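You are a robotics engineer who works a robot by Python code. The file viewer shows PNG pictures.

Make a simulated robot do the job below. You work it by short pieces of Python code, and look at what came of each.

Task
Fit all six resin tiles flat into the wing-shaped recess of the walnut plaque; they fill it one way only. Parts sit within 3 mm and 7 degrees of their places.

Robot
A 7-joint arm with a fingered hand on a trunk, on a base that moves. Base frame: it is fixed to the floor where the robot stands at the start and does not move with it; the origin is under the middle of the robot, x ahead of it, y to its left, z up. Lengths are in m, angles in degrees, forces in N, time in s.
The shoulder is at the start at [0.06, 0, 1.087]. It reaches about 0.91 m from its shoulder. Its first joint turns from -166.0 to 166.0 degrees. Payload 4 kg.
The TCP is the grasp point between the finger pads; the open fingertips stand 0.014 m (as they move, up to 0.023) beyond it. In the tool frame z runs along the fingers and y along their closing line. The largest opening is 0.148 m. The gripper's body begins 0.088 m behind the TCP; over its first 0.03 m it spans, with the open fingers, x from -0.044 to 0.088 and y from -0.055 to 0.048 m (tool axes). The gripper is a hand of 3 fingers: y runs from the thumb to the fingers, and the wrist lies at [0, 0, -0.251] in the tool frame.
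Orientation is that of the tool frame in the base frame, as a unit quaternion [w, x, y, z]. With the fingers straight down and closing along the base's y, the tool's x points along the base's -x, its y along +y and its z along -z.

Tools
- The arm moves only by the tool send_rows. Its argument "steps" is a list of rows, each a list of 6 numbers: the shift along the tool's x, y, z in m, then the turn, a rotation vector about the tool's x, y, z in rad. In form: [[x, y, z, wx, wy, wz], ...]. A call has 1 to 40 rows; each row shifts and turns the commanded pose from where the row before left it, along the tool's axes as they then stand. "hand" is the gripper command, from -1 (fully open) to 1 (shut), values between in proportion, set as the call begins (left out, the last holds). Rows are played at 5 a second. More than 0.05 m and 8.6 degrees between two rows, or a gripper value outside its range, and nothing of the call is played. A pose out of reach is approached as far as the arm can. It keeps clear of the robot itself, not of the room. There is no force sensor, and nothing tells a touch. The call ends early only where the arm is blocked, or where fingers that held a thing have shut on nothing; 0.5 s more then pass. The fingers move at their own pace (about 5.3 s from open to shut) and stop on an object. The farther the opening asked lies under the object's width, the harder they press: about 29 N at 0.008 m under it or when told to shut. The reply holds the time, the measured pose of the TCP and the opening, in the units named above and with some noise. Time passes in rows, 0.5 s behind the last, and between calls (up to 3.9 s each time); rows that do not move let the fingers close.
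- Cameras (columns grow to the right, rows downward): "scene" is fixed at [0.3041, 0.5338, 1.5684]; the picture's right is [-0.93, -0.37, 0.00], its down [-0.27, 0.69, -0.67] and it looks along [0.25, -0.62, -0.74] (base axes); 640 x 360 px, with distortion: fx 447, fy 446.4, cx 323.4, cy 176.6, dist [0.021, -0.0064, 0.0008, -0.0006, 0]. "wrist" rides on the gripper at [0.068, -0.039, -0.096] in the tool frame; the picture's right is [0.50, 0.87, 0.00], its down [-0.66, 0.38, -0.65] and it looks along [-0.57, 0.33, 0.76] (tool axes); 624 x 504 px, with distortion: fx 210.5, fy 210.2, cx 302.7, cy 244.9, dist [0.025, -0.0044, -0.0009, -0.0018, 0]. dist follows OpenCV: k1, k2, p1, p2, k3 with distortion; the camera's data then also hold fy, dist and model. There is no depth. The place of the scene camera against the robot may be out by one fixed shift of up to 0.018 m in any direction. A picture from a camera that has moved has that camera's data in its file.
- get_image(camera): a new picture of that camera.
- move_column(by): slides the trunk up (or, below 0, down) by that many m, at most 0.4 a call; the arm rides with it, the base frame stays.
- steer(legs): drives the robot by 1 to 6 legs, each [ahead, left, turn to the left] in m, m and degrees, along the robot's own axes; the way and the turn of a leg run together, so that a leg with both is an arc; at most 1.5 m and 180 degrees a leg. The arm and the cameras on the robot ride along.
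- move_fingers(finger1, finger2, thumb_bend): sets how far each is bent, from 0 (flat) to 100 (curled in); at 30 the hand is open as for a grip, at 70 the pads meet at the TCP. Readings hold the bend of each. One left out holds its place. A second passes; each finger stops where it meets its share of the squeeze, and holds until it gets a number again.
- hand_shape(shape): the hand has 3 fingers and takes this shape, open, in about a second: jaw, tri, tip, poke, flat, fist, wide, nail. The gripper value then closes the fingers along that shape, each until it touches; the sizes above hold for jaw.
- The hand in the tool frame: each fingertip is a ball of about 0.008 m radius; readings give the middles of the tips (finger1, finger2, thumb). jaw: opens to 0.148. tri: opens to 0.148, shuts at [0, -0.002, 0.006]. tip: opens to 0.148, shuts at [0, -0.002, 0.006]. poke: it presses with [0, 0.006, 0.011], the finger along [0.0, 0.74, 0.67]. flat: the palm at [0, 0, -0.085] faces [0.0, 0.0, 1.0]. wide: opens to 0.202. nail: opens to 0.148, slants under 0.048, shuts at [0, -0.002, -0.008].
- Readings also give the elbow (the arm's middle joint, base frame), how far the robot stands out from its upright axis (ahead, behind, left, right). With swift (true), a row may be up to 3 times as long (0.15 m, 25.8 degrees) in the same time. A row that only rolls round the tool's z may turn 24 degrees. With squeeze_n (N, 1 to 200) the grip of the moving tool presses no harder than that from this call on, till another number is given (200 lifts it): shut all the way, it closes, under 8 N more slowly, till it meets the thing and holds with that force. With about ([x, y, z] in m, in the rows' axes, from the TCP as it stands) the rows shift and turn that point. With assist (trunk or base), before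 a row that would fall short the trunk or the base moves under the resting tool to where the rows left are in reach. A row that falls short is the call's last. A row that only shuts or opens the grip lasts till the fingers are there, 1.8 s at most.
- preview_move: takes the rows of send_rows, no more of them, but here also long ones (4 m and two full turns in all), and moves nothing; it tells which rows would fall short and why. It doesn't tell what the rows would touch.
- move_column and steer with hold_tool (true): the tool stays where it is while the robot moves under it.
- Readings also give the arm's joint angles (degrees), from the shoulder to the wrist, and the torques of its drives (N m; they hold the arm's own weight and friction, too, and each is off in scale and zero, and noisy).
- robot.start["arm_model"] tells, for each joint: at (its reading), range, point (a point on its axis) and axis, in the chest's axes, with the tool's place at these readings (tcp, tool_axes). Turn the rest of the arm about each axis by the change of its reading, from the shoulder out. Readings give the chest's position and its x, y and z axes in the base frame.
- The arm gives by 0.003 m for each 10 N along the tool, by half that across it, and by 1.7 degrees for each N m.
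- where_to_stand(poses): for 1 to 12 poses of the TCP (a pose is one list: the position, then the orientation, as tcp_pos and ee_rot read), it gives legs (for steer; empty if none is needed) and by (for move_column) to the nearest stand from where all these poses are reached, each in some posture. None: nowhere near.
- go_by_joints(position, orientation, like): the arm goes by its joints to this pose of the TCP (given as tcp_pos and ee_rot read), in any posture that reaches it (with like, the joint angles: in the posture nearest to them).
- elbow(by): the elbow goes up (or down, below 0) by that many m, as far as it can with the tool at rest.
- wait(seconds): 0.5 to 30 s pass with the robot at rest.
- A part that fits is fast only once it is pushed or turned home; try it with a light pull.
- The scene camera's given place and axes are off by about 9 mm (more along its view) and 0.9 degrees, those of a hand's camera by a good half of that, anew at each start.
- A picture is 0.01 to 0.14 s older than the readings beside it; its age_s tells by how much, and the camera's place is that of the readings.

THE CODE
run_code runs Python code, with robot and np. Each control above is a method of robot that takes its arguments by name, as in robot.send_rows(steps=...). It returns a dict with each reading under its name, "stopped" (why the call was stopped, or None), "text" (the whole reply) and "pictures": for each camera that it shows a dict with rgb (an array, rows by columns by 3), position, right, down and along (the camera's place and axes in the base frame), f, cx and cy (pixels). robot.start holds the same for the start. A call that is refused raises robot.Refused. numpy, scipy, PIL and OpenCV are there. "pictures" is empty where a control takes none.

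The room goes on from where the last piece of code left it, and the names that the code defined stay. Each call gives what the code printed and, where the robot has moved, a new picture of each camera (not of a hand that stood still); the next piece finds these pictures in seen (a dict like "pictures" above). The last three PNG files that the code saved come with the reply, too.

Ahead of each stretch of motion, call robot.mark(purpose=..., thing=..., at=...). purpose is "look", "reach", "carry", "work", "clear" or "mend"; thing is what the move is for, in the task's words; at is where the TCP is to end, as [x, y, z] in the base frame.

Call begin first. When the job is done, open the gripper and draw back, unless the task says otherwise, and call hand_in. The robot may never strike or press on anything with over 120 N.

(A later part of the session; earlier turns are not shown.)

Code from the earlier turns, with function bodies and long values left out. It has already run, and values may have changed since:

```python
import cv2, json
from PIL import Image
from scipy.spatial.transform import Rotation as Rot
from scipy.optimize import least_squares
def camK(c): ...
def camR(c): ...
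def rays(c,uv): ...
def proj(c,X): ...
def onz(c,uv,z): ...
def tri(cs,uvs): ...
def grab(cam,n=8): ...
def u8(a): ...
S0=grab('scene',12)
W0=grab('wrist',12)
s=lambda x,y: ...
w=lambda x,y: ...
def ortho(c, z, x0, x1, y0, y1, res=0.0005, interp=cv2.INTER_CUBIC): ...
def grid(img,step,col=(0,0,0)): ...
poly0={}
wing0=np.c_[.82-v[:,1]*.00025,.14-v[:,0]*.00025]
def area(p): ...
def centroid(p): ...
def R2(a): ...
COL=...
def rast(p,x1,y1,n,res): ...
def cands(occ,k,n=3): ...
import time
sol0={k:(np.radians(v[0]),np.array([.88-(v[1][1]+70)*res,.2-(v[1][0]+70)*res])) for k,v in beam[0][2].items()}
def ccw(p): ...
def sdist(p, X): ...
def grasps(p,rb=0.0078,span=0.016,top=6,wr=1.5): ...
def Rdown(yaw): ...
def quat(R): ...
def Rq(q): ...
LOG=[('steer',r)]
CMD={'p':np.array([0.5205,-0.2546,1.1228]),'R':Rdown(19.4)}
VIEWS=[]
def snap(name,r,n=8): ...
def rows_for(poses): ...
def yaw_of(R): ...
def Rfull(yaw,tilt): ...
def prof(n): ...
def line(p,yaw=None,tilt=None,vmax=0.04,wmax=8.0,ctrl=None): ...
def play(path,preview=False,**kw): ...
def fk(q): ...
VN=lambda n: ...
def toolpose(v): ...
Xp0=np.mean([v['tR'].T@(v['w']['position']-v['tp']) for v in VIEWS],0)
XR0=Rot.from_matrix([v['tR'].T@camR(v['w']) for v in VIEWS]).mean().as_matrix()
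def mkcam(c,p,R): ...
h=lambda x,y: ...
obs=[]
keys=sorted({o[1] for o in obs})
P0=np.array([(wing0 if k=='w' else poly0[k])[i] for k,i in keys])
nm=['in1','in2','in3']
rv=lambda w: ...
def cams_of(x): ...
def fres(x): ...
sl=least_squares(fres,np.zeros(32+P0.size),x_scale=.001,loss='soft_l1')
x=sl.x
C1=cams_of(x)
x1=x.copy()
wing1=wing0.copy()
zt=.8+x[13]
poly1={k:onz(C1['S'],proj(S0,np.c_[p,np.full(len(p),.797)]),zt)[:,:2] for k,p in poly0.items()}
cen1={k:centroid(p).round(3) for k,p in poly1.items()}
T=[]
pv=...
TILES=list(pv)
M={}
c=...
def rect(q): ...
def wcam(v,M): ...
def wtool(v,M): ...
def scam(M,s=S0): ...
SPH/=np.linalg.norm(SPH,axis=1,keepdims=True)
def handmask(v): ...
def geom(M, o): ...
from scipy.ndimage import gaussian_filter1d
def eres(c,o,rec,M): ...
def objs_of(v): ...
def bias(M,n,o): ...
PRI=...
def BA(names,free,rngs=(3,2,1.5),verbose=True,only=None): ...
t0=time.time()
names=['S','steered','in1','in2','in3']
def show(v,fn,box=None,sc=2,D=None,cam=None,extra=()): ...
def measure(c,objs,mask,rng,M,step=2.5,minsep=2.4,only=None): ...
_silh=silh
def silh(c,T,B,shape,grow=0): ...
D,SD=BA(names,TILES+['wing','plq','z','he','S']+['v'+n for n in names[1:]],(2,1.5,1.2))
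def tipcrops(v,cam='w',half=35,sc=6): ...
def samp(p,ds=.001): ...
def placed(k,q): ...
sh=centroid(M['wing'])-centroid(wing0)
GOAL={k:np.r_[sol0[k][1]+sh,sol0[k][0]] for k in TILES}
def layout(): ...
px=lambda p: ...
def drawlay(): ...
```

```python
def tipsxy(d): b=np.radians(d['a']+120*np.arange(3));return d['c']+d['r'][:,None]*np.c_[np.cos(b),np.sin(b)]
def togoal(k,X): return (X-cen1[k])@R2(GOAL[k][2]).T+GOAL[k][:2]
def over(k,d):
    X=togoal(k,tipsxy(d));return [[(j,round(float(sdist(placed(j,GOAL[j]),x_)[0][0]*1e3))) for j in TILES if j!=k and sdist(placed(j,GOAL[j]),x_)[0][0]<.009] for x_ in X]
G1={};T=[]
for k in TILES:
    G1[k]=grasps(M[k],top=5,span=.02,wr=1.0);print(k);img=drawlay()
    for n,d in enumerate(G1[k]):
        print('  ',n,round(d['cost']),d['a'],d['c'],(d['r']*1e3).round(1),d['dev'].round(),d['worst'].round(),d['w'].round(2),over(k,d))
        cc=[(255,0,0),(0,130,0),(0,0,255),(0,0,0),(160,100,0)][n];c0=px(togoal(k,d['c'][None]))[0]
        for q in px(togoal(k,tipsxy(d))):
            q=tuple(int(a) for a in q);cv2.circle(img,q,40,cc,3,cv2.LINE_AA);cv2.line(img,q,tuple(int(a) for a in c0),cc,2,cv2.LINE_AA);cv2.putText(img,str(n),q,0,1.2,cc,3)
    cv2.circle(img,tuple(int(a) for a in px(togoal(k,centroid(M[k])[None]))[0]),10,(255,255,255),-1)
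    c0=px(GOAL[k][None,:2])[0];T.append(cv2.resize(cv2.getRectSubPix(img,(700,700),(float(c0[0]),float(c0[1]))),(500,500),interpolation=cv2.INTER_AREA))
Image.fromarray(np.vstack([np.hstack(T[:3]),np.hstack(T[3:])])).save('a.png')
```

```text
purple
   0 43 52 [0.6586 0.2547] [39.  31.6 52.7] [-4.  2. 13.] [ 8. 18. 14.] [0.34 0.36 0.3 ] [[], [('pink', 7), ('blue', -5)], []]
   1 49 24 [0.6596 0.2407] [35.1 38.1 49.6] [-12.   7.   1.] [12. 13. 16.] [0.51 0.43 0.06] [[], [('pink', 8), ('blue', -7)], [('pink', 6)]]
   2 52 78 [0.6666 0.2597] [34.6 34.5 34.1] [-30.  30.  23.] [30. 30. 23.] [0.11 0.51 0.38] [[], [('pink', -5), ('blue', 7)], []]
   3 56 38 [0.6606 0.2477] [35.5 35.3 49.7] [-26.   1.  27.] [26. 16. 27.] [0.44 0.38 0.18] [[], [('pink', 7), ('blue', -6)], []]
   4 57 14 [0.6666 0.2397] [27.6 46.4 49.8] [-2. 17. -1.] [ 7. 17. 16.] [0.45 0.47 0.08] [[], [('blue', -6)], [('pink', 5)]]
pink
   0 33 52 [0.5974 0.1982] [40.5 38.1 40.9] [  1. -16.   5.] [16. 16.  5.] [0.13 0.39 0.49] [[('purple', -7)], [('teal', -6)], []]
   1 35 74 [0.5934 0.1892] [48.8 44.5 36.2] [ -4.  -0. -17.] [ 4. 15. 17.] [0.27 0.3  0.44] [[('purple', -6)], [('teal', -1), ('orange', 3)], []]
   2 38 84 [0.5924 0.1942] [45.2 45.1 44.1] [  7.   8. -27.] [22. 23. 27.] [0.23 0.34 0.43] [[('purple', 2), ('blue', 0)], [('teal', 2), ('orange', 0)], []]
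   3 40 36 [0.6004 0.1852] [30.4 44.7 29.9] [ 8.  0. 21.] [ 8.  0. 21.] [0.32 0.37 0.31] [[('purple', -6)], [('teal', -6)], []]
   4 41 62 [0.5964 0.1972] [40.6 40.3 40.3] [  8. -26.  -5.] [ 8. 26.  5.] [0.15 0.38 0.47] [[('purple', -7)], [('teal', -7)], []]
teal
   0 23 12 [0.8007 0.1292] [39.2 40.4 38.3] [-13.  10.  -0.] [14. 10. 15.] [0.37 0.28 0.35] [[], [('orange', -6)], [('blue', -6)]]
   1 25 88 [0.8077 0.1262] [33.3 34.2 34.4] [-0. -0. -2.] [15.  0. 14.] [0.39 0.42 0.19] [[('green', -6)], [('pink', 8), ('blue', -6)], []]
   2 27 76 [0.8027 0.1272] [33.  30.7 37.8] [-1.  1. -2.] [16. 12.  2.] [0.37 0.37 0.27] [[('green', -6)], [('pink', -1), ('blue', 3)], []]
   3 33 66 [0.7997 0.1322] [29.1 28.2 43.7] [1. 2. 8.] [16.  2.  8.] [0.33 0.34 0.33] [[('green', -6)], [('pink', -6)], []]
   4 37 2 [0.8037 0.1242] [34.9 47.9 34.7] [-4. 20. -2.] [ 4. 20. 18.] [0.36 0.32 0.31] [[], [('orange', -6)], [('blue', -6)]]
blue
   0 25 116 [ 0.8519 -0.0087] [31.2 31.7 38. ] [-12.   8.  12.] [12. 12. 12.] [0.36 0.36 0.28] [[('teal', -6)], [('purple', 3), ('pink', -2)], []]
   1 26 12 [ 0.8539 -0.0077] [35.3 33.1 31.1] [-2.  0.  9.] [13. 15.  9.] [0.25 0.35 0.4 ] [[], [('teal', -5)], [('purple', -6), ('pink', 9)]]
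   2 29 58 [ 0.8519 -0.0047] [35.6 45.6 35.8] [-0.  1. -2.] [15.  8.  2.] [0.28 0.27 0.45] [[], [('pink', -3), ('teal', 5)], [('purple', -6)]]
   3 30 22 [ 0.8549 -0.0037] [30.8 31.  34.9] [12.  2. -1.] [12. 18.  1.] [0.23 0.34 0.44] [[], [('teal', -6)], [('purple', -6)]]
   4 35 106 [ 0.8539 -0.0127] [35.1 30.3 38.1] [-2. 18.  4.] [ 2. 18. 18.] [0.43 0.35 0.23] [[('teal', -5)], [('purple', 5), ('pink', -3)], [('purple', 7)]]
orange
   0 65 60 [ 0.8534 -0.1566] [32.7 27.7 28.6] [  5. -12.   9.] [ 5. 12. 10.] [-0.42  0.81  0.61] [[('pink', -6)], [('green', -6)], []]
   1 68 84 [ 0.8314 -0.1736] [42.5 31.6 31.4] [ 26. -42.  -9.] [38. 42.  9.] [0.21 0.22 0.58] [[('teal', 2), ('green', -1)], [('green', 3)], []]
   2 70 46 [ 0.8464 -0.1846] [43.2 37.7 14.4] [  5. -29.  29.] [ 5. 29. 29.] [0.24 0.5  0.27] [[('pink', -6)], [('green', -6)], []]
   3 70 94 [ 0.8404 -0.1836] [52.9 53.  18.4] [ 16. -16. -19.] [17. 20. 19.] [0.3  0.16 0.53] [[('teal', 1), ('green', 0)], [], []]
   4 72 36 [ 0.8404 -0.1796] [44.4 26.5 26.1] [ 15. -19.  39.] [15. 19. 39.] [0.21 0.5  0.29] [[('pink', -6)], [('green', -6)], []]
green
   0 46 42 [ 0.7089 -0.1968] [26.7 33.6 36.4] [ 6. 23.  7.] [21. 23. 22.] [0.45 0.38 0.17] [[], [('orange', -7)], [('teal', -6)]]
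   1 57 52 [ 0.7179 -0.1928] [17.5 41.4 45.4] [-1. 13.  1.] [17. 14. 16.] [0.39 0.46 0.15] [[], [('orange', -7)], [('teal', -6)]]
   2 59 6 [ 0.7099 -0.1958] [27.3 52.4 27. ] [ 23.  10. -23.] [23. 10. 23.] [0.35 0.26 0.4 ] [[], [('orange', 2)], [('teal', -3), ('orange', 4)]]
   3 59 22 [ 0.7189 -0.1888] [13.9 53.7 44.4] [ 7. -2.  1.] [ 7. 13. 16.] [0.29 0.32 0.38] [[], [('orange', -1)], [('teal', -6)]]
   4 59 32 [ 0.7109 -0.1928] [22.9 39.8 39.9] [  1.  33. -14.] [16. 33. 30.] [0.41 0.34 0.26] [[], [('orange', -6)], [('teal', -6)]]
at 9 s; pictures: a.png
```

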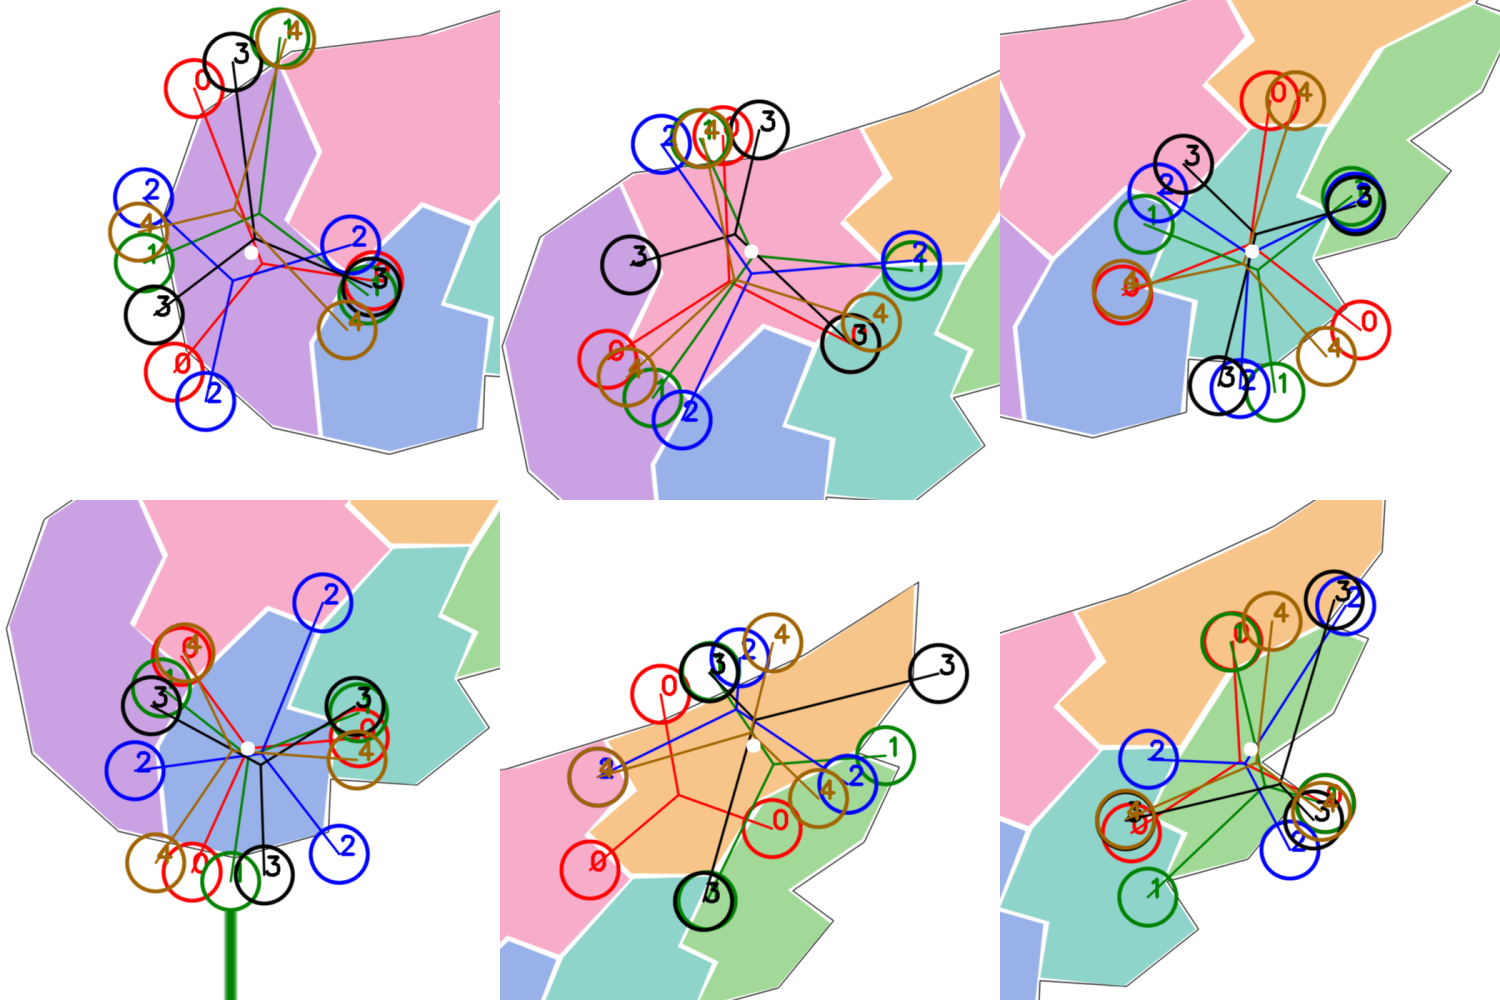

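```python
STATE={'on':list(TILES),'in':[],'held':None}
def look(name,r,free=(),n=8,rngs=(3,2,1.2),fit=True):
    v=snap(name,r,n);v['tp'],v['tR']=toolpose(v);v['on']=list(STATE['on']);v['in']=list(STATE['in']);v['held']=STATE['held'];M['v'+name]=np.zeros(6)
    if fit:
        v['D'],v['SD']=BA([name],['v'+name]+list(free),rngs);rep(v)
    return v
def rep(v):
    p,R=wtool(v,M);print('tool',p,'yaw',round(yaw_of(R),2),'| minus cmd mm',((p-v['p'])*1e3).round(2),'deg',np.degrees(Rot.from_matrix(R@v['R'].T).as_rotvec()).round(2))
d=G1['purple'][0];gp=np.r_[d['c'],M['z'][1]+0.0053]
robot.mark(purpose='reach',thing='purple resin tile',at=[float(a) for a in gp])
r=play(line(gp,-98,vmax=0.014,wmax=7,ctrl=[[*gp[:2],0.84]]),hand=-0.45)
v=look('pu_down',r)
show(v,'a.png',None,2)
```

```text
7 rows; stopped None | cmd [0.6586 0.2547 0.8056] -98.0 | err mm [-0.2 -1.1 -0.3] deg [-0.17 -0.15  0.13]
   width 0.103
   bend [41.0, 41.0, 42.0]
   fingertips [[0.0526, 0.0311, 0.0057], [-0.0529, 0.0309, 0.0063], [-0.0003, -0.062, 0.0068]]
   joint angles [-55.9, 64.1, -50.9, 86.3, 55.8, 57.4, 16.5]
   joint torques [0.17, -22.37, -5.75, -2.5, 0.02, 0.0, -0.02]
   chest position [0.2193, -0.1345, 1.0874]
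pu_down {'wing': (55, 0.28), 'plq': (15, 0.13), 'purple': (174, 0.42), 'pink': (92, 0.19), 'teal': (60, 0.28), 'blue': (13, 0.13)} [-0.3 -0.7 -0.8  2.3  1.3  1.6]
tool [0.6585 0.2527 0.8048] yaw -97.78 | minus cmd mm [-0.13 -1.95 -0.8 ] deg [ 0.02 -0.02  0.22]
at 11 s; pictures: scene, wrist, a.png
```

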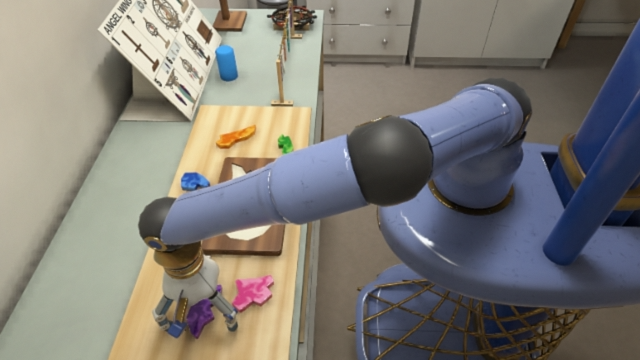

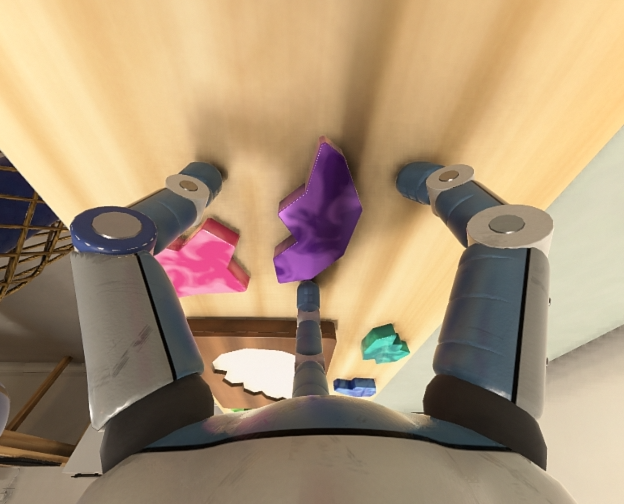

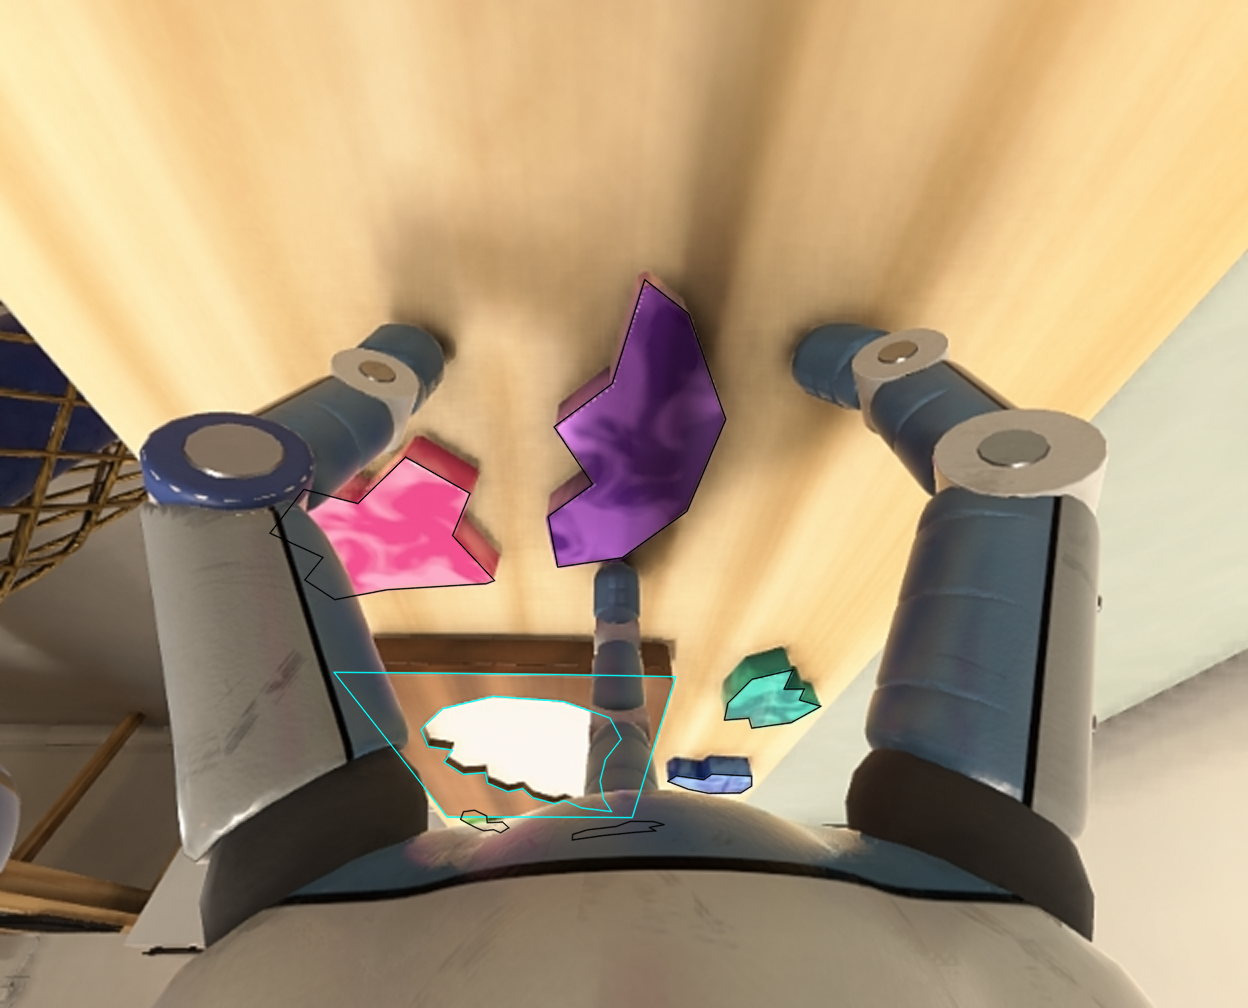

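```python
names.append('pu_down')
def gBA(extra=(),rngs=(1.5,1.2),verbose=False):
    global D,SD
    D,SD=BA(names,TILES+['wing','plq','z','he','S']+['v'+n for n in names[1:]]+list(extra),rngs,verbose)
    for k in('z','he','plq'):print(k,(M[k]*1e3).round(2),(SD[k]*1e3).round(2))
gBA(verbose=True);rep(v)
def hold(n): return [(CMD['p'],CMD['yaw'],CMD['tilt'])]*n
def tipgap(v,o):
    p,R=wtool(v,M);T,B=geom(M,o);X=p+np.array(v['r']['fingertips'])@R.T;d,q=sdist(T[:,:2],X[:,:2])
    A=np.linalg.lstsq(np.c_[T[:,:2],np.ones(len(T))],T[:,2],rcond=None)[0]
    print('tip radii',(np.linalg.norm(np.array(v['r']['fingertips'])[:,:2],axis=1)*1e3).round(1),'tip centre to edge mm',(d*1e3).round(1),'above top',((X[:,2]-np.c_[q,np.ones(3)]@A)*1e3).round(1))
tipgap(v,('purple','on'))
r=play(hold(1),hand=-0.1,squeeze_n=8)
def newstate(k,name,q):
    M[name]=np.array(q,float);PRI[name]=(M[name].copy(),np.array([.005,.005,.002,.03,.03,.1]));return (k,name)
def flat(name,z): PRI[name][0][2:5]=[z,0,0];PRI[name][1][2:5]=[.00005,.0005,.0005];M[name][2:5]=[z,0,0]
def pst(name,ref): q=M[name]-ref;print(name,'mm',(q[:3]*1e3).round(2),'deg',np.degrees(q[3:]).round(2))
home=lambda k:np.r_[cen1[k],M['z'][1],0,0,0]
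STATE['on'].remove('purple');STATE['held']=newstate('purple','pu_t1',home('purple'));flat('pu_t1',M['z'][1])
v=look('pu_touch',r,['pu_t1'],rngs=(5,3,2,1.2));pst('pu_t1',home('purple'));tipgap(v,STATE['held'])
show(v,'a.png',(160,100,460,340),4)
```

```text
S {'wing': (70, 0.1), 'plq': (28, 0.14), 'purple': (49, 0.23), 'pink': (49, 0.23), 'teal': (33, 0.28), 'blue': (30, 0.15), 'orange': (34, 0.22), 'green': (9, 0.28)} 
steered {'wing': (56, 0.14), 'plq': (27, 0.14), 'purple': (16, 0.25), 'pink': (23, 0.2), 'teal': (13, 0.15), 'blue': (14, 0.15), 'orange': (29, 0.21), 'green': (34, 0.3)} [-0.3 -0.2  0.2  0.4  0.5 -0.3]
in1 {'wing': (243, 0.13), 'plq': (71, 0.11), 'purple': (24, 0.2), 'teal': (22, 0.14), 'blue': (52, 0.13), 'orange': (105, 0.17), 'green': (94, 0.15)} [-0.3  0.2  0.2  1.5  0.2 -1.7]
in2 {'wing': (273, 0.11), 'plq': (76, 0.11), 'purple': (58, 0.3), 'teal': (88, 0.11), 'blue': (62, 0.1), 'green': (58, 0.18)} [ 0.3 -0.1  0.3 -1.5 -0.4  0.7]
in3 {'wing': (47, 0.13), 'plq': (24, 0.05), 'purple': (144, 0.21), 'pink': (134, 0.36), 'teal': (13, 0.11), 'blue': (33, 0.1), 'orange': (8, 0.2)} [-0.2  0.  -0.  -1.3 -0.2  0.2]
pu_down {'wing': (55, 0.25), 'plq': (15, 0.17), 'purple': (177, 0.26), 'pink': (94, 0.17), 'teal': (60, 0.17), 'blue': (13, 0.12)} [-0.2 -0.5 -0.7  1.8  0.5  1.1]
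z [788.1  800.48 807.36 802.68] [1.4 1.4 1.4 1.4]
he [-1.65 -2.4  -0.24  2.18  1.55  2.73] [0.44 0.46 1.43 0.79 0.71 1.25]
plq [699.86   0.73 345.57  80.01 130.36] [0.28 0.29 1.22 0.1  0.18]
tool [0.6585 0.253  0.8049] yaw -97.81 | minus cmd mm [-0.04 -1.74 -0.68] deg [-0.02 -0.06  0.19]
tip radii [61.1 61.3 62. ] tip centre to edge mm [28.2 17.6 38.7] above top [-1.3 -1.8 -2.5]
1 rows; stopped None | cmd [0.6586 0.2547 0.8056] -98.0 | err mm [-0.2 -1.1 -0.3] deg [-0.17 -0.15  0.13]
   width 0.0773
   bend [50.0, 50.0, 48.0]
   fingertips [[0.0392, 0.0227, 0.0049], [-0.0389, 0.0221, 0.0058], [-0.0001, -0.0482, 0.0061]]
   joint angles [-55.9, 64.1, -50.9, 86.3, 55.8, 57.4, 16.4]
   joint torques [0.11, -21.73, -5.89, -2.55, 0.06, 0.07, 0.01]
   chest position [0.2193, -0.1345, 1.0874]
pu_touch {'wing': (55, 0.23), 'plq': (13, 0.17), 'pink': (61, 0.2), 'teal': (60, 0.22), 'blue': (13, 0.19), 'purple': (85, 0.5)} [-0.3 -0.4 -0.4  1.9  0.6  1. ]
tool [0.6584 0.2531 0.8051] yaw -97.74 | minus cmd mm [-0.17 -1.61 -0.46] deg [-0.01 -0.06  0.26]
pu_t1 mm [-0.99  0.6  -0.01] deg [0.   0.   0.55]
tip radii [45.3 44.7 48.2] tip centre to edge mm [12.6  2.1 24. ] above top [-0.2 -1.1 -1.5]
at 12 s; pictures: scene, wrist, a.png
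```

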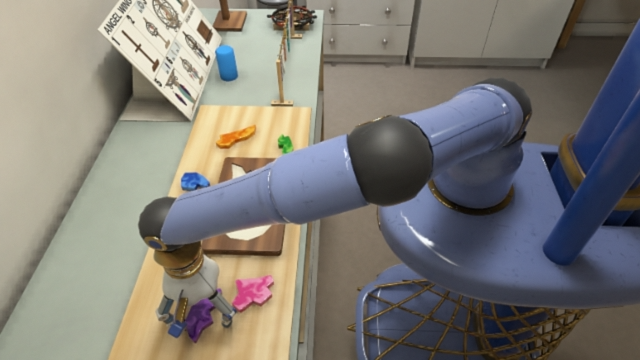

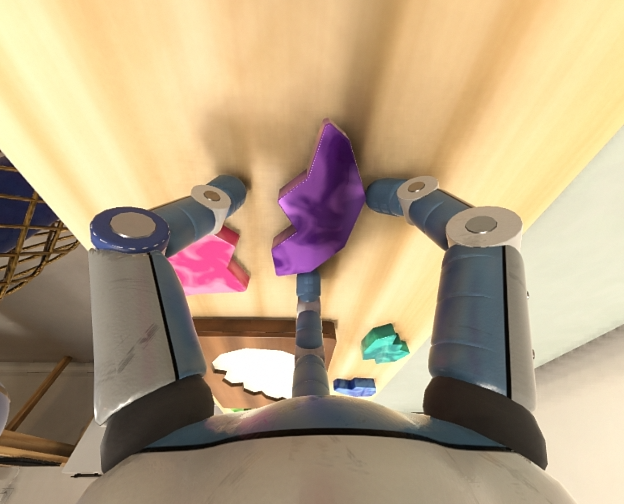

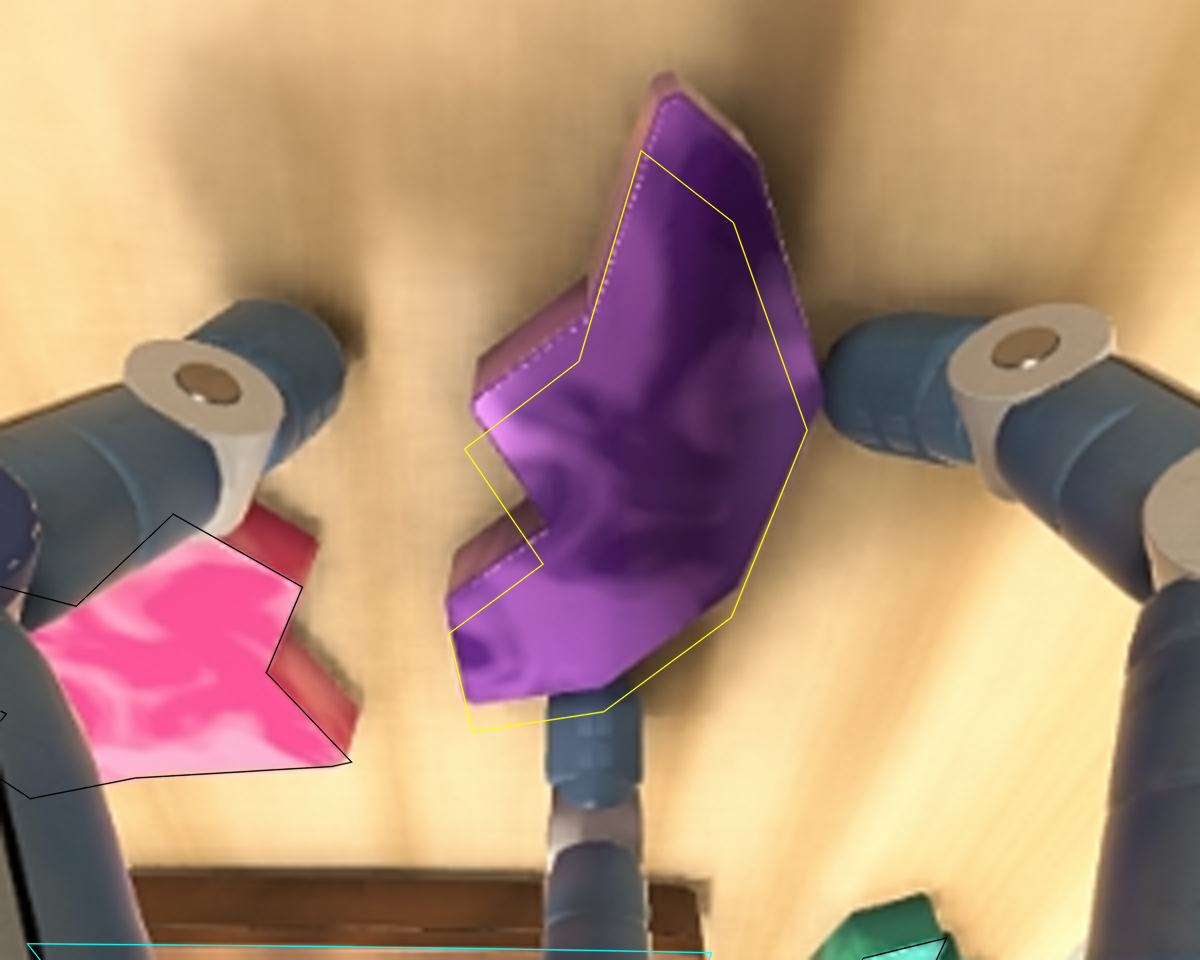

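```python
def coarse(v,o,span=.012,aspan=12,cam=None):
    c=cam or wcam(v,M);img=cv2.GaussianBlur(c['rgb'].astype(np.float32),(0,0),1.3);gx=cv2.Sobel(img,cv2.CV_32F,1,0)/8;gy=cv2.Sobel(img,cv2.CV_32F,0,1)/8
    mk=handmask(v);q0=M[o[1]].copy();best=(-1,None)
    g=np.arange(-span,span+1e-6,.001);dd=np.array(np.meshgrid(g,g,[0])).reshape(3,-1).T
    for a in np.radians(np.arange(-aspan,aspan+.1,1.5)):
        M[o[1]][:]=q0+[0,0,0,0,0,a];T,B=geom(M,o);X=[];E=[]
        for i in range(len(T)):
            e=T[i]-T[i-1];A=B if np.cross(e,T[i]-B[i])@(c['position']-T[i])>0 else T;n=max(3,int(np.linalg.norm(e)/.003))
            X+=list(np.linspace(A[i-1],A[i],n)[1:-1]);E+=[e/np.linalg.norm(e)]*(n-2)
        X=np.array(X);tg=proj(c,X+1e-4*np.array(E))-proj(c,X);tg/=np.linalg.norm(tg,axis=1,keepdims=True)
        uv=np.clip(np.round(proj(c,dd[:,None]+X[None])).astype(int),0,[623,503]).reshape(len(dd),-1,2);I=(uv[...,1],uv[...,0])
        sc=np.minimum(np.linalg.norm(gx[I]*tg[:,1,None]-gy[I]*tg[:,0,None],axis=2),30);sc=np.where(mk[I]>0,10,sc).mean(1);j=sc.argmax()
        if sc[j]>best[0]:best=(sc[j],q0+np.r_[dd[j],0,0,a])
    M[o[1]][:]=best[1];PRI[o[1]][0][[0,1,5]]=best[1][[0,1,5]];return best[0]
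coarse(v,STATE['held']);BA(['pu_touch'],['vpu_touch','pu_t1']);rep(v);pst('pu_t1',home('purple'));tipgap(v,STATE['held'])
def contacts(P2,c,yaw,rb=.0078):
    out=[]
    for az in(150,30,-90):
        b=np.radians(yaw+az);u=np.array([np.cos(b),np.sin(b)]);rr=np.arange(.085,0,-.0001);X=c+rr[:,None]*u;d,q=sdist(P2,X);j=(d<rb).argmax();n=X[j]-q[j]
        out.append((round(rr[j]*1e3,1),round(np.degrees(np.arctan2(u[0]*n[1]-u[1]*n[0],n@u)))))
    return [(float(a),int(b)) for a,b in out]
p,R=wtool(v,M);P2=geom(M,STATE['held'])[0][:,:2]
for dy in(-10,-5,0,5,10,15,20,26):print(dy,contacts(P2,p[:2],yaw_of(R)+dy))
show(v,'a.png',(160,100,460,340),4)
```

```text
pu_touch {'wing': (55, 0.24), 'plq': (13, 0.2), 'pink': (61, 0.2), 'teal': (60, 0.22), 'blue': (13, 0.22), 'purple': (186, 0.31)} [-0.3 -0.5 -0.5  1.8  0.3  1.4]
tool [0.6584 0.253  0.805 ] yaw -97.72 | minus cmd mm [-0.19 -1.73 -0.55] deg [-0.02 -0.08  0.28]
pu_t1 mm [-2.87  7.13 -0.01] deg [-0.    0.   -1.25]
tip radii [45.3 44.7 48.2] tip centre to edge mm [10.   9.  23.3] above top [-0.3 -1.2 -1.6]
-10 [(37.3, -32), (45.7, 21), (34.4, 38)]
-5 [(39.6, -37), (44.4, 16), (30.8, 60)]
0 [(42.5, -42), (43.4, 11), (26.9, 55)]
5 [(44.7, -16), (42.6, 20), (24.0, 50)]
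10 [(45.6, -16), (40.4, 37), (21.9, 45)]
15 [(47.0, -21), (38.0, 32), (20.2, 40)]
20 [(48.8, -26), (36.2, 27), (18.9, 35)]
26 [(51.6, -32), (34.5, 21), (19.5, -45)]
at 12 s; pictures: a.png
```

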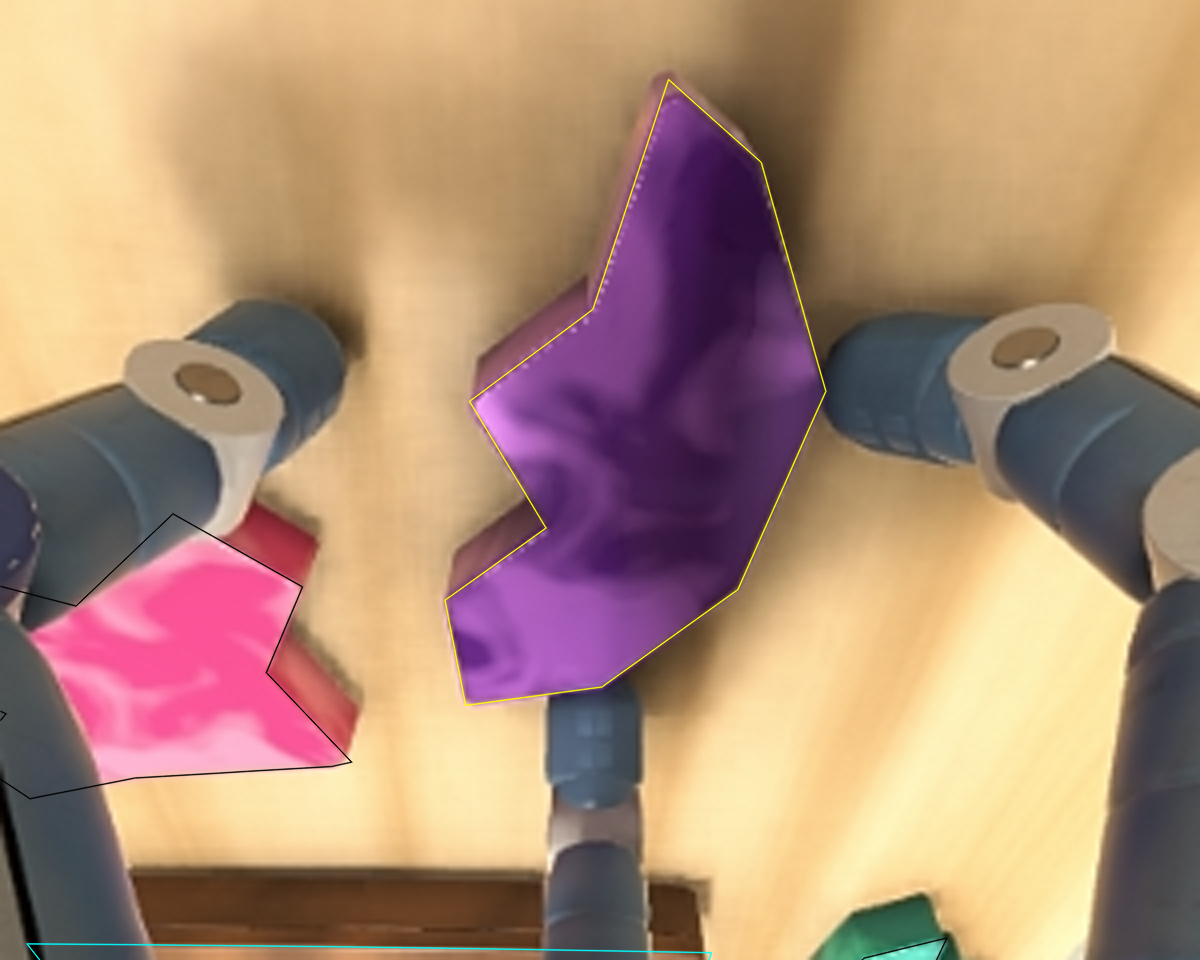

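```python
bend=lambda r_mm:float(30+40*(81.8-r_mm)/73.8)
def fingers(rr):
    r=robot.move_fingers(finger1=bend(rr[0]),finger2=bend(rr[1]),thumb_bend=bend(rr[2]));LOG.append((dict(CMD),r))
    t=np.array(r['fingertips']);print('fingers',r['stopped'],'asked',rr,'radii',(np.linalg.norm(t[:,:2],axis=1)*1e3).round(1),'z',t[:,2]*1e3,'bend',r['bend'],'clock',r['clock']);return r
gs=grasps(P2,rb=.0088,top=3,span=.02,wr=.5)
for d in gs:print(round(d['cost']),d['a'],d['c'],(d['r']*1e3).round(1),d['dev'].round(),d['worst'].round(),d['w'].round(2))
d=[g for g in gs if abs(g['a']-51)<8][0]
gy=d['a']-150;gp=np.r_[d['c'],CMD['p'][2]];print(contacts(P2,d['c'],gy,.0088))
robot.mark(purpose='mend',thing='purple resin tile',at=[float(a) for a in gp])
cr=np.array([a for a,b in contacts(P2,d['c'],gy,.0088)])
r=fingers(cr+6);print(r['text'])
```

```text
29 50 [0.6571 0.2617] [39.5 33.3 53. ] [-4.  2. 13.] [15. 15. 14.] [0.33 0.37 0.3 ]
38 24 [0.6561 0.2517] [36.1 36.2 54.2] [-13.   6.  -0.] [13.  6. 14.] [0.49 0.4  0.11]
42 60 [0.6461 0.2657] [45.4 21.7 61.1] [-13.   3.   3.] [13. 16. 12.] [0.34 0.27 0.39]
[(39.6, -3), (53.0, 13), (33.3, 1)]
fingers None asked [45.6 59.  39.3] radii [46.2 59.7 40.4] z [5.5 5.9 6.2] bend [49.0, 42.0, 53.0] clock 12.8
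clock: 12.8
tcp_pos: [0.6584, 0.2536, 0.8053]
ee_rot: [0.002, 0.754, 0.657, 0.0]
width: 0.0595
shape: fingers
bend: [49.0, 42.0, 53.0]
fingertips: [[0.0403, 0.0225, 0.0055], [-0.0515, 0.0302, 0.0059], [0.0005, -0.0404, 0.0062]]
joint angles: [-55.9, 64.1, -50.9, 86.3, 55.8, 57.4, 16.4]
joint torques: [-0.04, -21.68, -5.96, -2.55, 0.03, 0.02, 0.01]
elbow: [0.3806, 0.1815, 1.2126]
trunk travel left (down, up): [-0.522, 0.068]
robot x, y, heading: [0.2189, -0.1332, 19.4]
stands out: [0.613, 0.314, 0.329, 0.317]
chest position: [0.2193, -0.1345, 1.0874]
chest axes: [[0.9434, 0.3317, -0.0001], [-0.3317, 0.9434, -0.0002], [0.0, 0.0002, 1.0]]
at 13 s; pictures: scene, wrist
```

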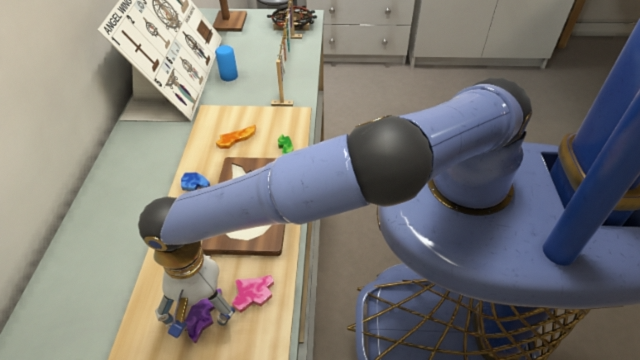

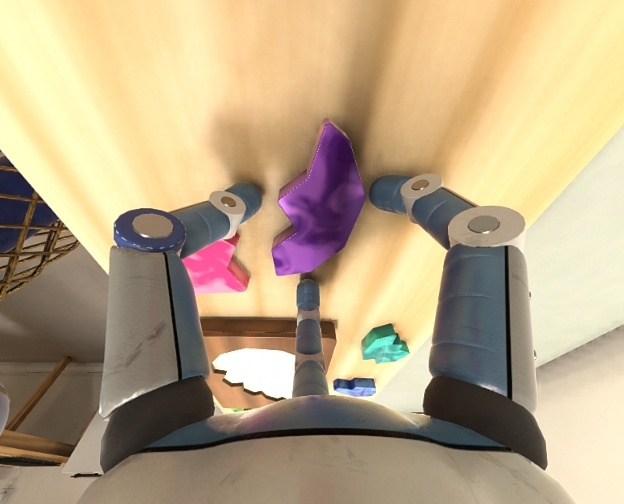

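```python
dl=np.r_[d['c']-p[:2],0.0005];print(dl)
r=play(line(CMD['p']+dl,gy,vmax=.005))
v=look('pu_pre',r,['pu_t1']);pst('pu_t1',home('purple'));tipgap(v,STATE['held'])
p,R=wtool(v,M);P2=geom(M,STATE['held'])[0][:,:2];print(d['c'],contacts(P2,p[:2],yaw_of(R),.0088))
```

```text
[-0.0013  0.0087  0.0005]
2 rows; stopped None | cmd [0.6573 0.2634 0.8061] -100.0 | err mm [-2.  -0.9 -0.2] deg [-0.16  0.01  0.1 ]
   width 0.0595
   bend [49.0, 42.0, 53.0]
   fingertips [[0.0403, 0.0225, 0.0055], [-0.0515, 0.0302, 0.0059], [0.0005, -0.0404, 0.0062]]
   joint angles [-56.6, 64.7, -51.2, 84.8, 55.7, 58.3, 20.2]
   joint torques [-0.11, -21.97, -5.76, -2.41, 0.09, -0.03, 0.02]
   chest position [0.2192, -0.1344, 1.0874]
pu_pre {'wing': (47, 0.26), 'plq': (15, 0.45), 'pink': (67, 0.16), 'teal': (58, 0.18), 'blue': (13, 0.18), 'purple': (173, 0.26)} [-0.3 -0.5 -0.4  0.7  0.1  0.6]
tool [0.6553 0.2626 0.806 ] yaw -99.87 | minus cmd mm [-1.96 -0.82 -0.12] deg [-0.13 -0.01  0.13]
pu_t1 mm [-2.72  7.13 -0.  ] deg [-0.    0.   -1.33]
tip radii [46.2 59.7 40.4] tip centre to edge mm [14.5 13.6 18. ] above top [-0.1 -0.3 -0.7]
[0.6571 0.2617] [(40.3, -4), (54.9, 13), (31.2, -2)]
at 14 s; pictures: scene, wrist
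```

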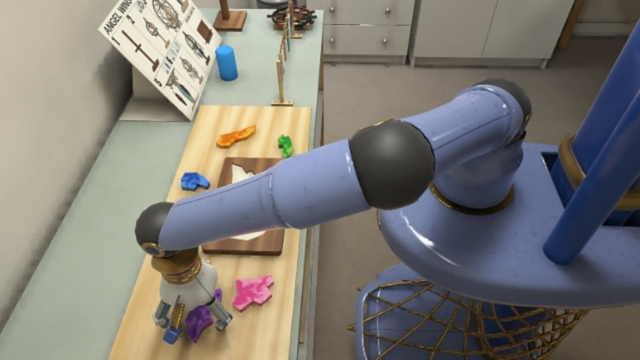

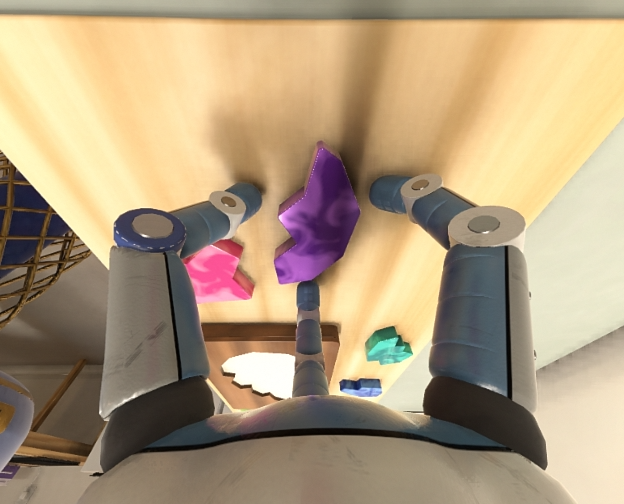

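```python
robot.mark(purpose='reach',thing='purple resin tile',at=[float(a) for a in CMD['p']])
r=fingers(np.array([40.3-4.5,54.9-4.5,31.2-5.5]))
print(r['joint torques'],r['tcp_pos'])
STATE['held']=newstate('purple','pu_g',M['pu_t1'])
v=look('pu_grip',r,fit=False);M['vpu_grip'][:]=M['vpu_pre'];coarse(v,STATE['held'],.006,6);BA(['pu_grip'],['vpu_grip','pu_g']);rep(v)
pst('pu_g',M['pu_t1']);tipgap(v,STATE['held'])
show(v,'a.png',(160,100,460,340),4)
```

```text
fingers None asked [35.8 50.4 25.7] radii [39.4 52.9 27.3] z [6.  5.7 6.8] bend [53.0, 46.0, 61.0] clock 14.8
[0.17, -21.73, -5.84, -2.47, 0.04, -0.04, 0.0] [0.6554, 0.2624, 0.8061]
pu_grip {'wing': (45, 0.25), 'plq': (14, 0.44), 'pink': (47, 0.24), 'teal': (59, 0.2), 'blue': (13, 0.21), 'purple': (155, 0.22)} [ 0.1 -0.5 -0.5  0.6 -1.1  0.3]
tool [0.6553 0.2626 0.8061] yaw -99.84 | minus cmd mm [-2.   -0.8  -0.02] deg [-0.07  0.02  0.16]
pu_g mm [-0.25  1.01 -0.03] deg [-0.05  0.81 -2.01]
tip radii [39.4 52.9 27.3] tip centre to edge mm [7.1 8.2 4.9] above top [-0.2  0.1 -1.5]
at 15 s; pictures: scene, wrist, a.png
```

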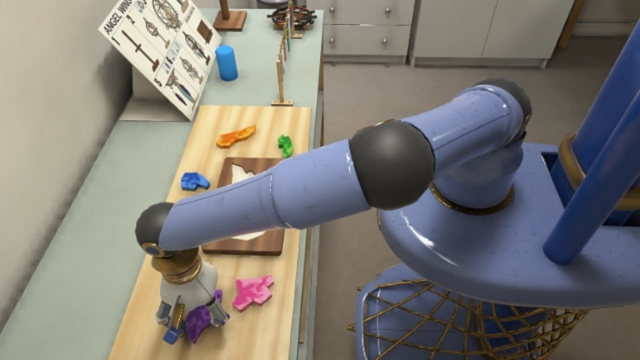

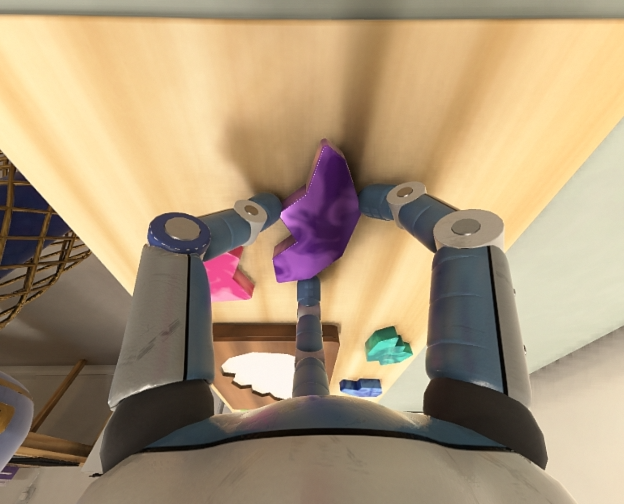

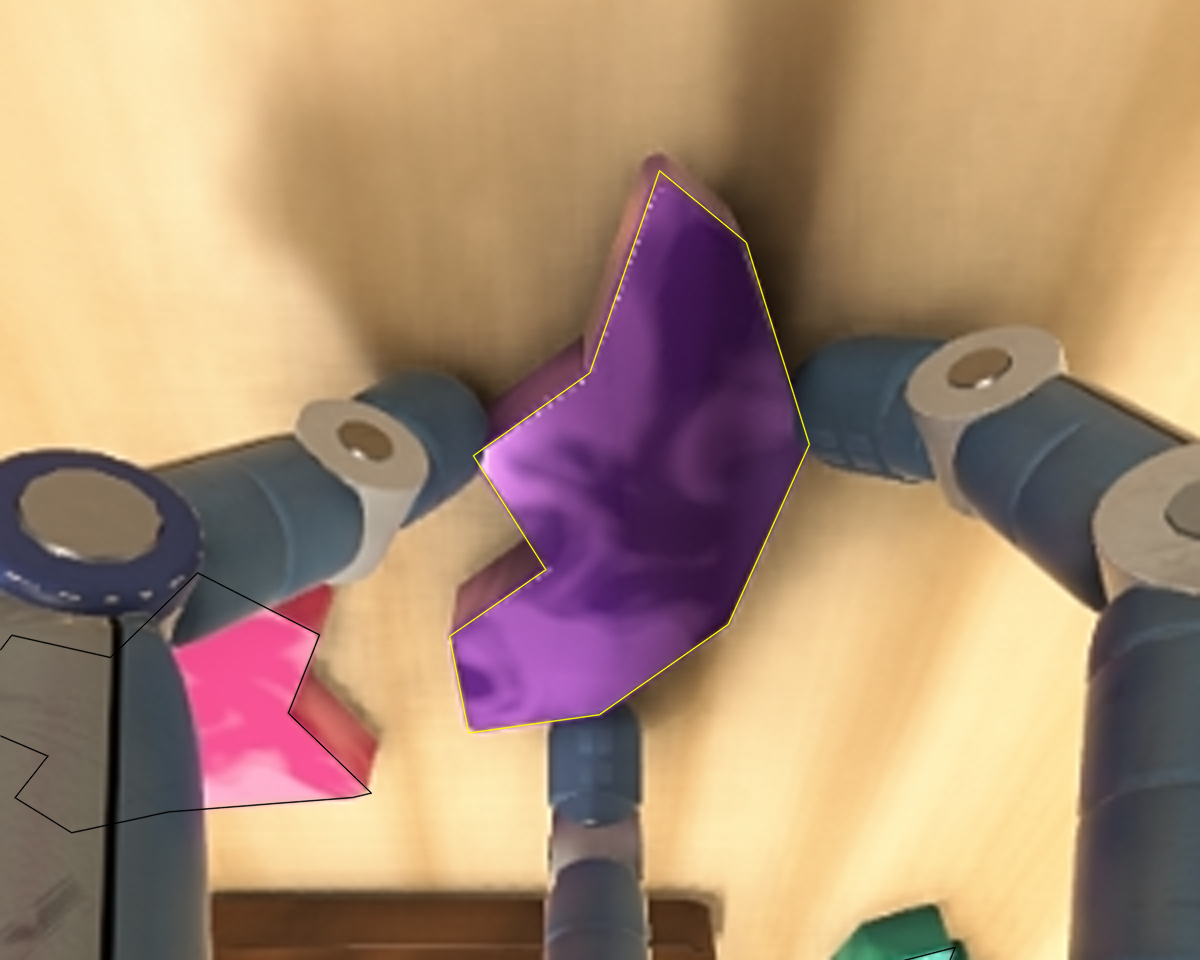

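```python
def handmask(v):
    c=mkcam(v['w'],Xp0+M['he'][:3],rv(M['he'][3:])@XR0);m=np.zeros((504,624),np.uint8);tips=np.array(v['r']['fingertips'])
    hull=lambda P:cv2.fillConvexPoly(m,cv2.convexHull(np.round(P).astype(np.int32)),1)
    for i,t in enumerate(tips):
        rr=np.linalg.norm(t[:2]);u=np.r_[t[:2]/rr,0];J=proj(c,t+u*.004+[0,0,-.02]+SPH*.012);hull(np.vstack([proj(c,t+SPH*.0105),J]))
        if i==1: hull(np.vstack([J,[(288,400),(334,400)]]));continue
        sg=1 if i==0 else -1;f=min(180,132+1.7*(rr*1e3-27));mir=lambda P:np.array([(316+sg*a,b) for a,b in P])
        kn=mir([(f-42,222),(f-10,201),(f+55,199),(f+80,225),(f+75,255),(f-40,255)]);hull(np.vstack([J,mir([(f-40,258),(f+10,203)])]));hull(kn)
        hull(mir([(f+80,240),(f-45,240),(min(96,f-40),400),(240,480)]))
    m[385:]=1;m[:3]=1;m[:,:3]=1;m[:,-3:]=1
    return m
def Rst(q): return rv([q[3],q[4],0])@rv([0,0,q[5]])
def qst(p,R,near=0):
    z=R[:,2];ax=np.cross([0,0,1],z);w=ax*(np.arcsin(np.linalg.norm(ax))/(np.linalg.norm(ax)+1e-15));Q=rv(w).T@R;a=np.arctan2(Q[1,0],Q[0,0])
    return np.r_[p,w[:2],near+(a-near+np.pi)%(2*np.pi)-np.pi]
def inhand(v):
    p,R=wtool(v,M);q=M[v['held'][1]];return R.T@(q[:3]-p),R.T@Rst(q)
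def tool_for(H,goal,ztop,yaw_near,level=True):
    R=rv([0,0,goal[2]])@H[1].T;y=yaw_near+(yaw_of(R)-yaw_near+180)%360-180
    t=Rot.from_matrix(Rdown(y).T@R).as_rotvec() if level else CMD['tilt'];R=Rfull(y,t)
    return np.r_[goal[:2],ztop]-R@H[0],y,t
def arc(p,yaw,tilt=None,h=0.035,vmax=.03,wmax=8.0,v0=.006,v1=.0025,up=True,hd=None):
    # rise, travel and turn, come down slowly: one smooth curve
    p=np.array(p,float);p0=CMD['p'];tilt=CMD['tilt'] if tilt is None else np.array(tilt);t=np.linspace(0,1,2001)
    ss=lambda x:(lambda y:y*y*(3-2*y))(np.clip(x,0,1));zt=max(p0[2],p[2])+h;a=.3 if up else 0.001
    u=ss((t-(.14 if up else 0))/((.74 if up else .88)));z=np.where(t<.5,p0[2]+(zt-p0[2])*np.sin(np.pi/2*np.clip(t/a,0,1)),p[2]+(zt-p[2])*np.sin(np.pi/2*np.clip((1-t)/.45,0,1)))
    C=np.c_[p0[:2]+u[:,None]*(p-p0)[:2],z];Y=CMD['yaw']+u*(yaw-CMD['yaw']);dL=np.linalg.norm(np.diff(C,axis=0),axis=1);L=np.cumsum(dL)
    vl=np.minimum(vmax,np.minimum(np.sqrt(v0**2+2*.005*L),np.sqrt(v1**2+2*.003*(L[-1]-L))))
    tau=np.r_[0,np.cumsum(np.maximum(dL/vl,np.abs(np.diff(Y))/wmax))];n=int(np.ceil(tau[-1]));ix=np.interp(np.linspace(0,tau[-1],n+1)[1:],tau,np.arange(len(t))).round().astype(int);ix[-1]=len(t)-1
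    return [(C[i],Y[i],CMD['tilt']+u[i]*(tilt-CMD['tilt'])) for i in ix]
def lookheld(name,r,k,H,sig=(.001,.001,.0004,.01,.01,.02),n=8):
    STATE['held']=(k,name+'_h');v=look(name,r,fit=False,n=n)
    def init():
        p,R=wtool(v,M);q=qst(p+R@H[0],R@H[1],GOAL[k][2]);M[name+'_h']=q;PRI[name+'_h']=(q.copy(),np.array(sig))
    init();st=[o for o in objs_of(v) if o!=v['held']];D1,_=BA([name],['v'+name],only=st);rep(v)
    init();D2,sd=BA([name],[name+'_h'],only=[v['held']]);v['D']=D1+D2;pst(name+'_h',PRI[name+'_h'][0]);status(v);return v
def status(v,o=None):
    o=o or v['held'];k=o[0];q=M[o[1]];T,B=geom(M,o);X=samp(B[:,:2])
    print('vs goal: xy mm',((q[:2]-GOAL[k][:2])*1e3).round(2),'yaw',round(np.degrees(q[5]-GOAL[k][2]),2),'tilt',np.degrees(q[3:5]).round(2),'bottom over floor mm',((B[:,2].min()-M['z'][3])*1e3).round(1),((B[:,2].max()-M['z'][3])*1e3).round(1))
    print('  clear: wall',round(float(-sdist(M['wing'],X)[0].max()*1e3),2),{j[0]:round(float(sdist(geom(M,j)[0][:,:2],X)[0].min()*1e3),2) for j in v['in'] if j!=o})
flat('pu_g',M['z'][1]);PRI['pu_g'][1][2:5]=[.0003,.005,.005];BA(['pu_grip'],['vpu_grip','pu_g']);pst('pu_g',M['pu_t1'])
H=inhand(v);TH=M['z'][1]-M['z'][0];print(H[0],TH)
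g=GOAL['purple']+[0,-0.0008,0]
tp,ty,tt=tool_for(H,g,M['z'][2]+TH+0.004,-10,level=False);print(tp,ty)
path=arc(tp,ty,h=0.022)
print(np.array([np.r_[p,y] for p,y,t in path]));print(play(path,preview=True))
robot.mark(purpose='carry',thing='purple resin tile',at=[float(tp[0]),float(tp[1]),float(tp[2]-.008)])
r=play(path)
v=lookheld('pu_hov',r,'purple',H)
show(v,'a.png',(160,100,460,340),4,v['D'])
```

```text
pu_grip {'wing': (40, 0.22), 'plq': (11, 0.51), 'pink': (37, 0.24), 'teal': (59, 0.2), 'blue': (13, 0.2), 'purple': (154, 0.23)} [ 0.  -0.4 -0.4  0.6 -1.1 -0. ]
pu_g mm [-0.3   1.08 -0.03] deg [-0.07  0.34 -2.07]
[-0.0028  0.0043  0.0057] 0.01238012328189364
[0.679  0.0745 0.8294] -7.277251904623654
[[   0.6573    0.2634    0.8141 -100.    ]
 [   0.6573    0.2634    0.8266 -100.    ]
 [   0.6575    0.2616    0.8431  -99.1176]
 [   0.6592    0.2467    0.851   -91.8119]
 [   0.661     0.2313    0.8514  -84.2232]
 [   0.6627    0.2158    0.8514  -76.6539]
 [   0.6645    0.2004    0.8514  -69.0661]
 [   0.6663    0.185     0.8514  -61.4987]
 [   0.6681    0.1695    0.8514  -53.9206]
 [   0.6698    0.1541    0.8514  -46.3357]
 [   0.6716    0.1386    0.8512  -38.7473]
 [   0.6734    0.1233    0.8505  -31.2052]
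 [   0.6752    0.1079    0.8491  -23.6396]
 [   0.6768    0.0936    0.847   -16.6216]
 [   0.6781    0.0823    0.8442  -11.0985]
 [   0.679     0.0748    0.8395   -7.4054]
 [   0.679     0.0745    0.8331   -7.2773]
 [   0.679     0.0745    0.8294   -7.2773]]
every row is in reach
fingertips at the last pose, as now bent (base frame): [[0.649, 0.1, 0.824], [0.727, 0.095, 0.824], [0.675, 0.048, 0.823]]
18 rows; stopped None | cmd [0.679  0.0745 0.8294] -7.28 | err mm [-0.1  1.5  0.9] deg [ 0.11 -0.12 -0.18]
   width 0.0312
   bend [56.0, 50.0, 62.0]
   fingertips [[0.0305, 0.0138, 0.005], [-0.0406, 0.0226, 0.0058], [-0.0003, -0.0202, 0.0047]]
   joint angles [-33.1, 43.6, -35.0, 108.6, 38.2, 39.9, -88.1]
   joint torques [0.46, -17.52, -3.11, -2.78, 0.03, 0.01, -0.02]
   chest position [0.2186, -0.1337, 1.0878]
pu_hov {'wing': (287, 0.26), 'plq': (97, 0.23), 'pink': (233, 0.36), 'teal': (36, 0.27), 'orange': (43, 0.32)} [-1.2  0.1  0.2 -0.   1.9 -1.8]
tool [0.6774 0.0763 0.8304] yaw -7.49 | minus cmd mm [-1.59  1.73  0.99] deg [ 0.11  0.02 -0.21]
pu_hov {'purple': (40, 0.84)} [-1.2  0.1  0.2 -0.   1.9 -1.8]
pu_hov_h mm [0.6  0.67 0.1 ] deg [-0.02 -0.35  0.46]
vs goal: xy mm [-0.98  1.6 ] yaw 0.25 tilt [-0.23 -0.35] bottom over floor mm 9.5 10.1
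  clear: wall -1.49 {}
at 19 s; pictures: scene, wrist, a.png
```

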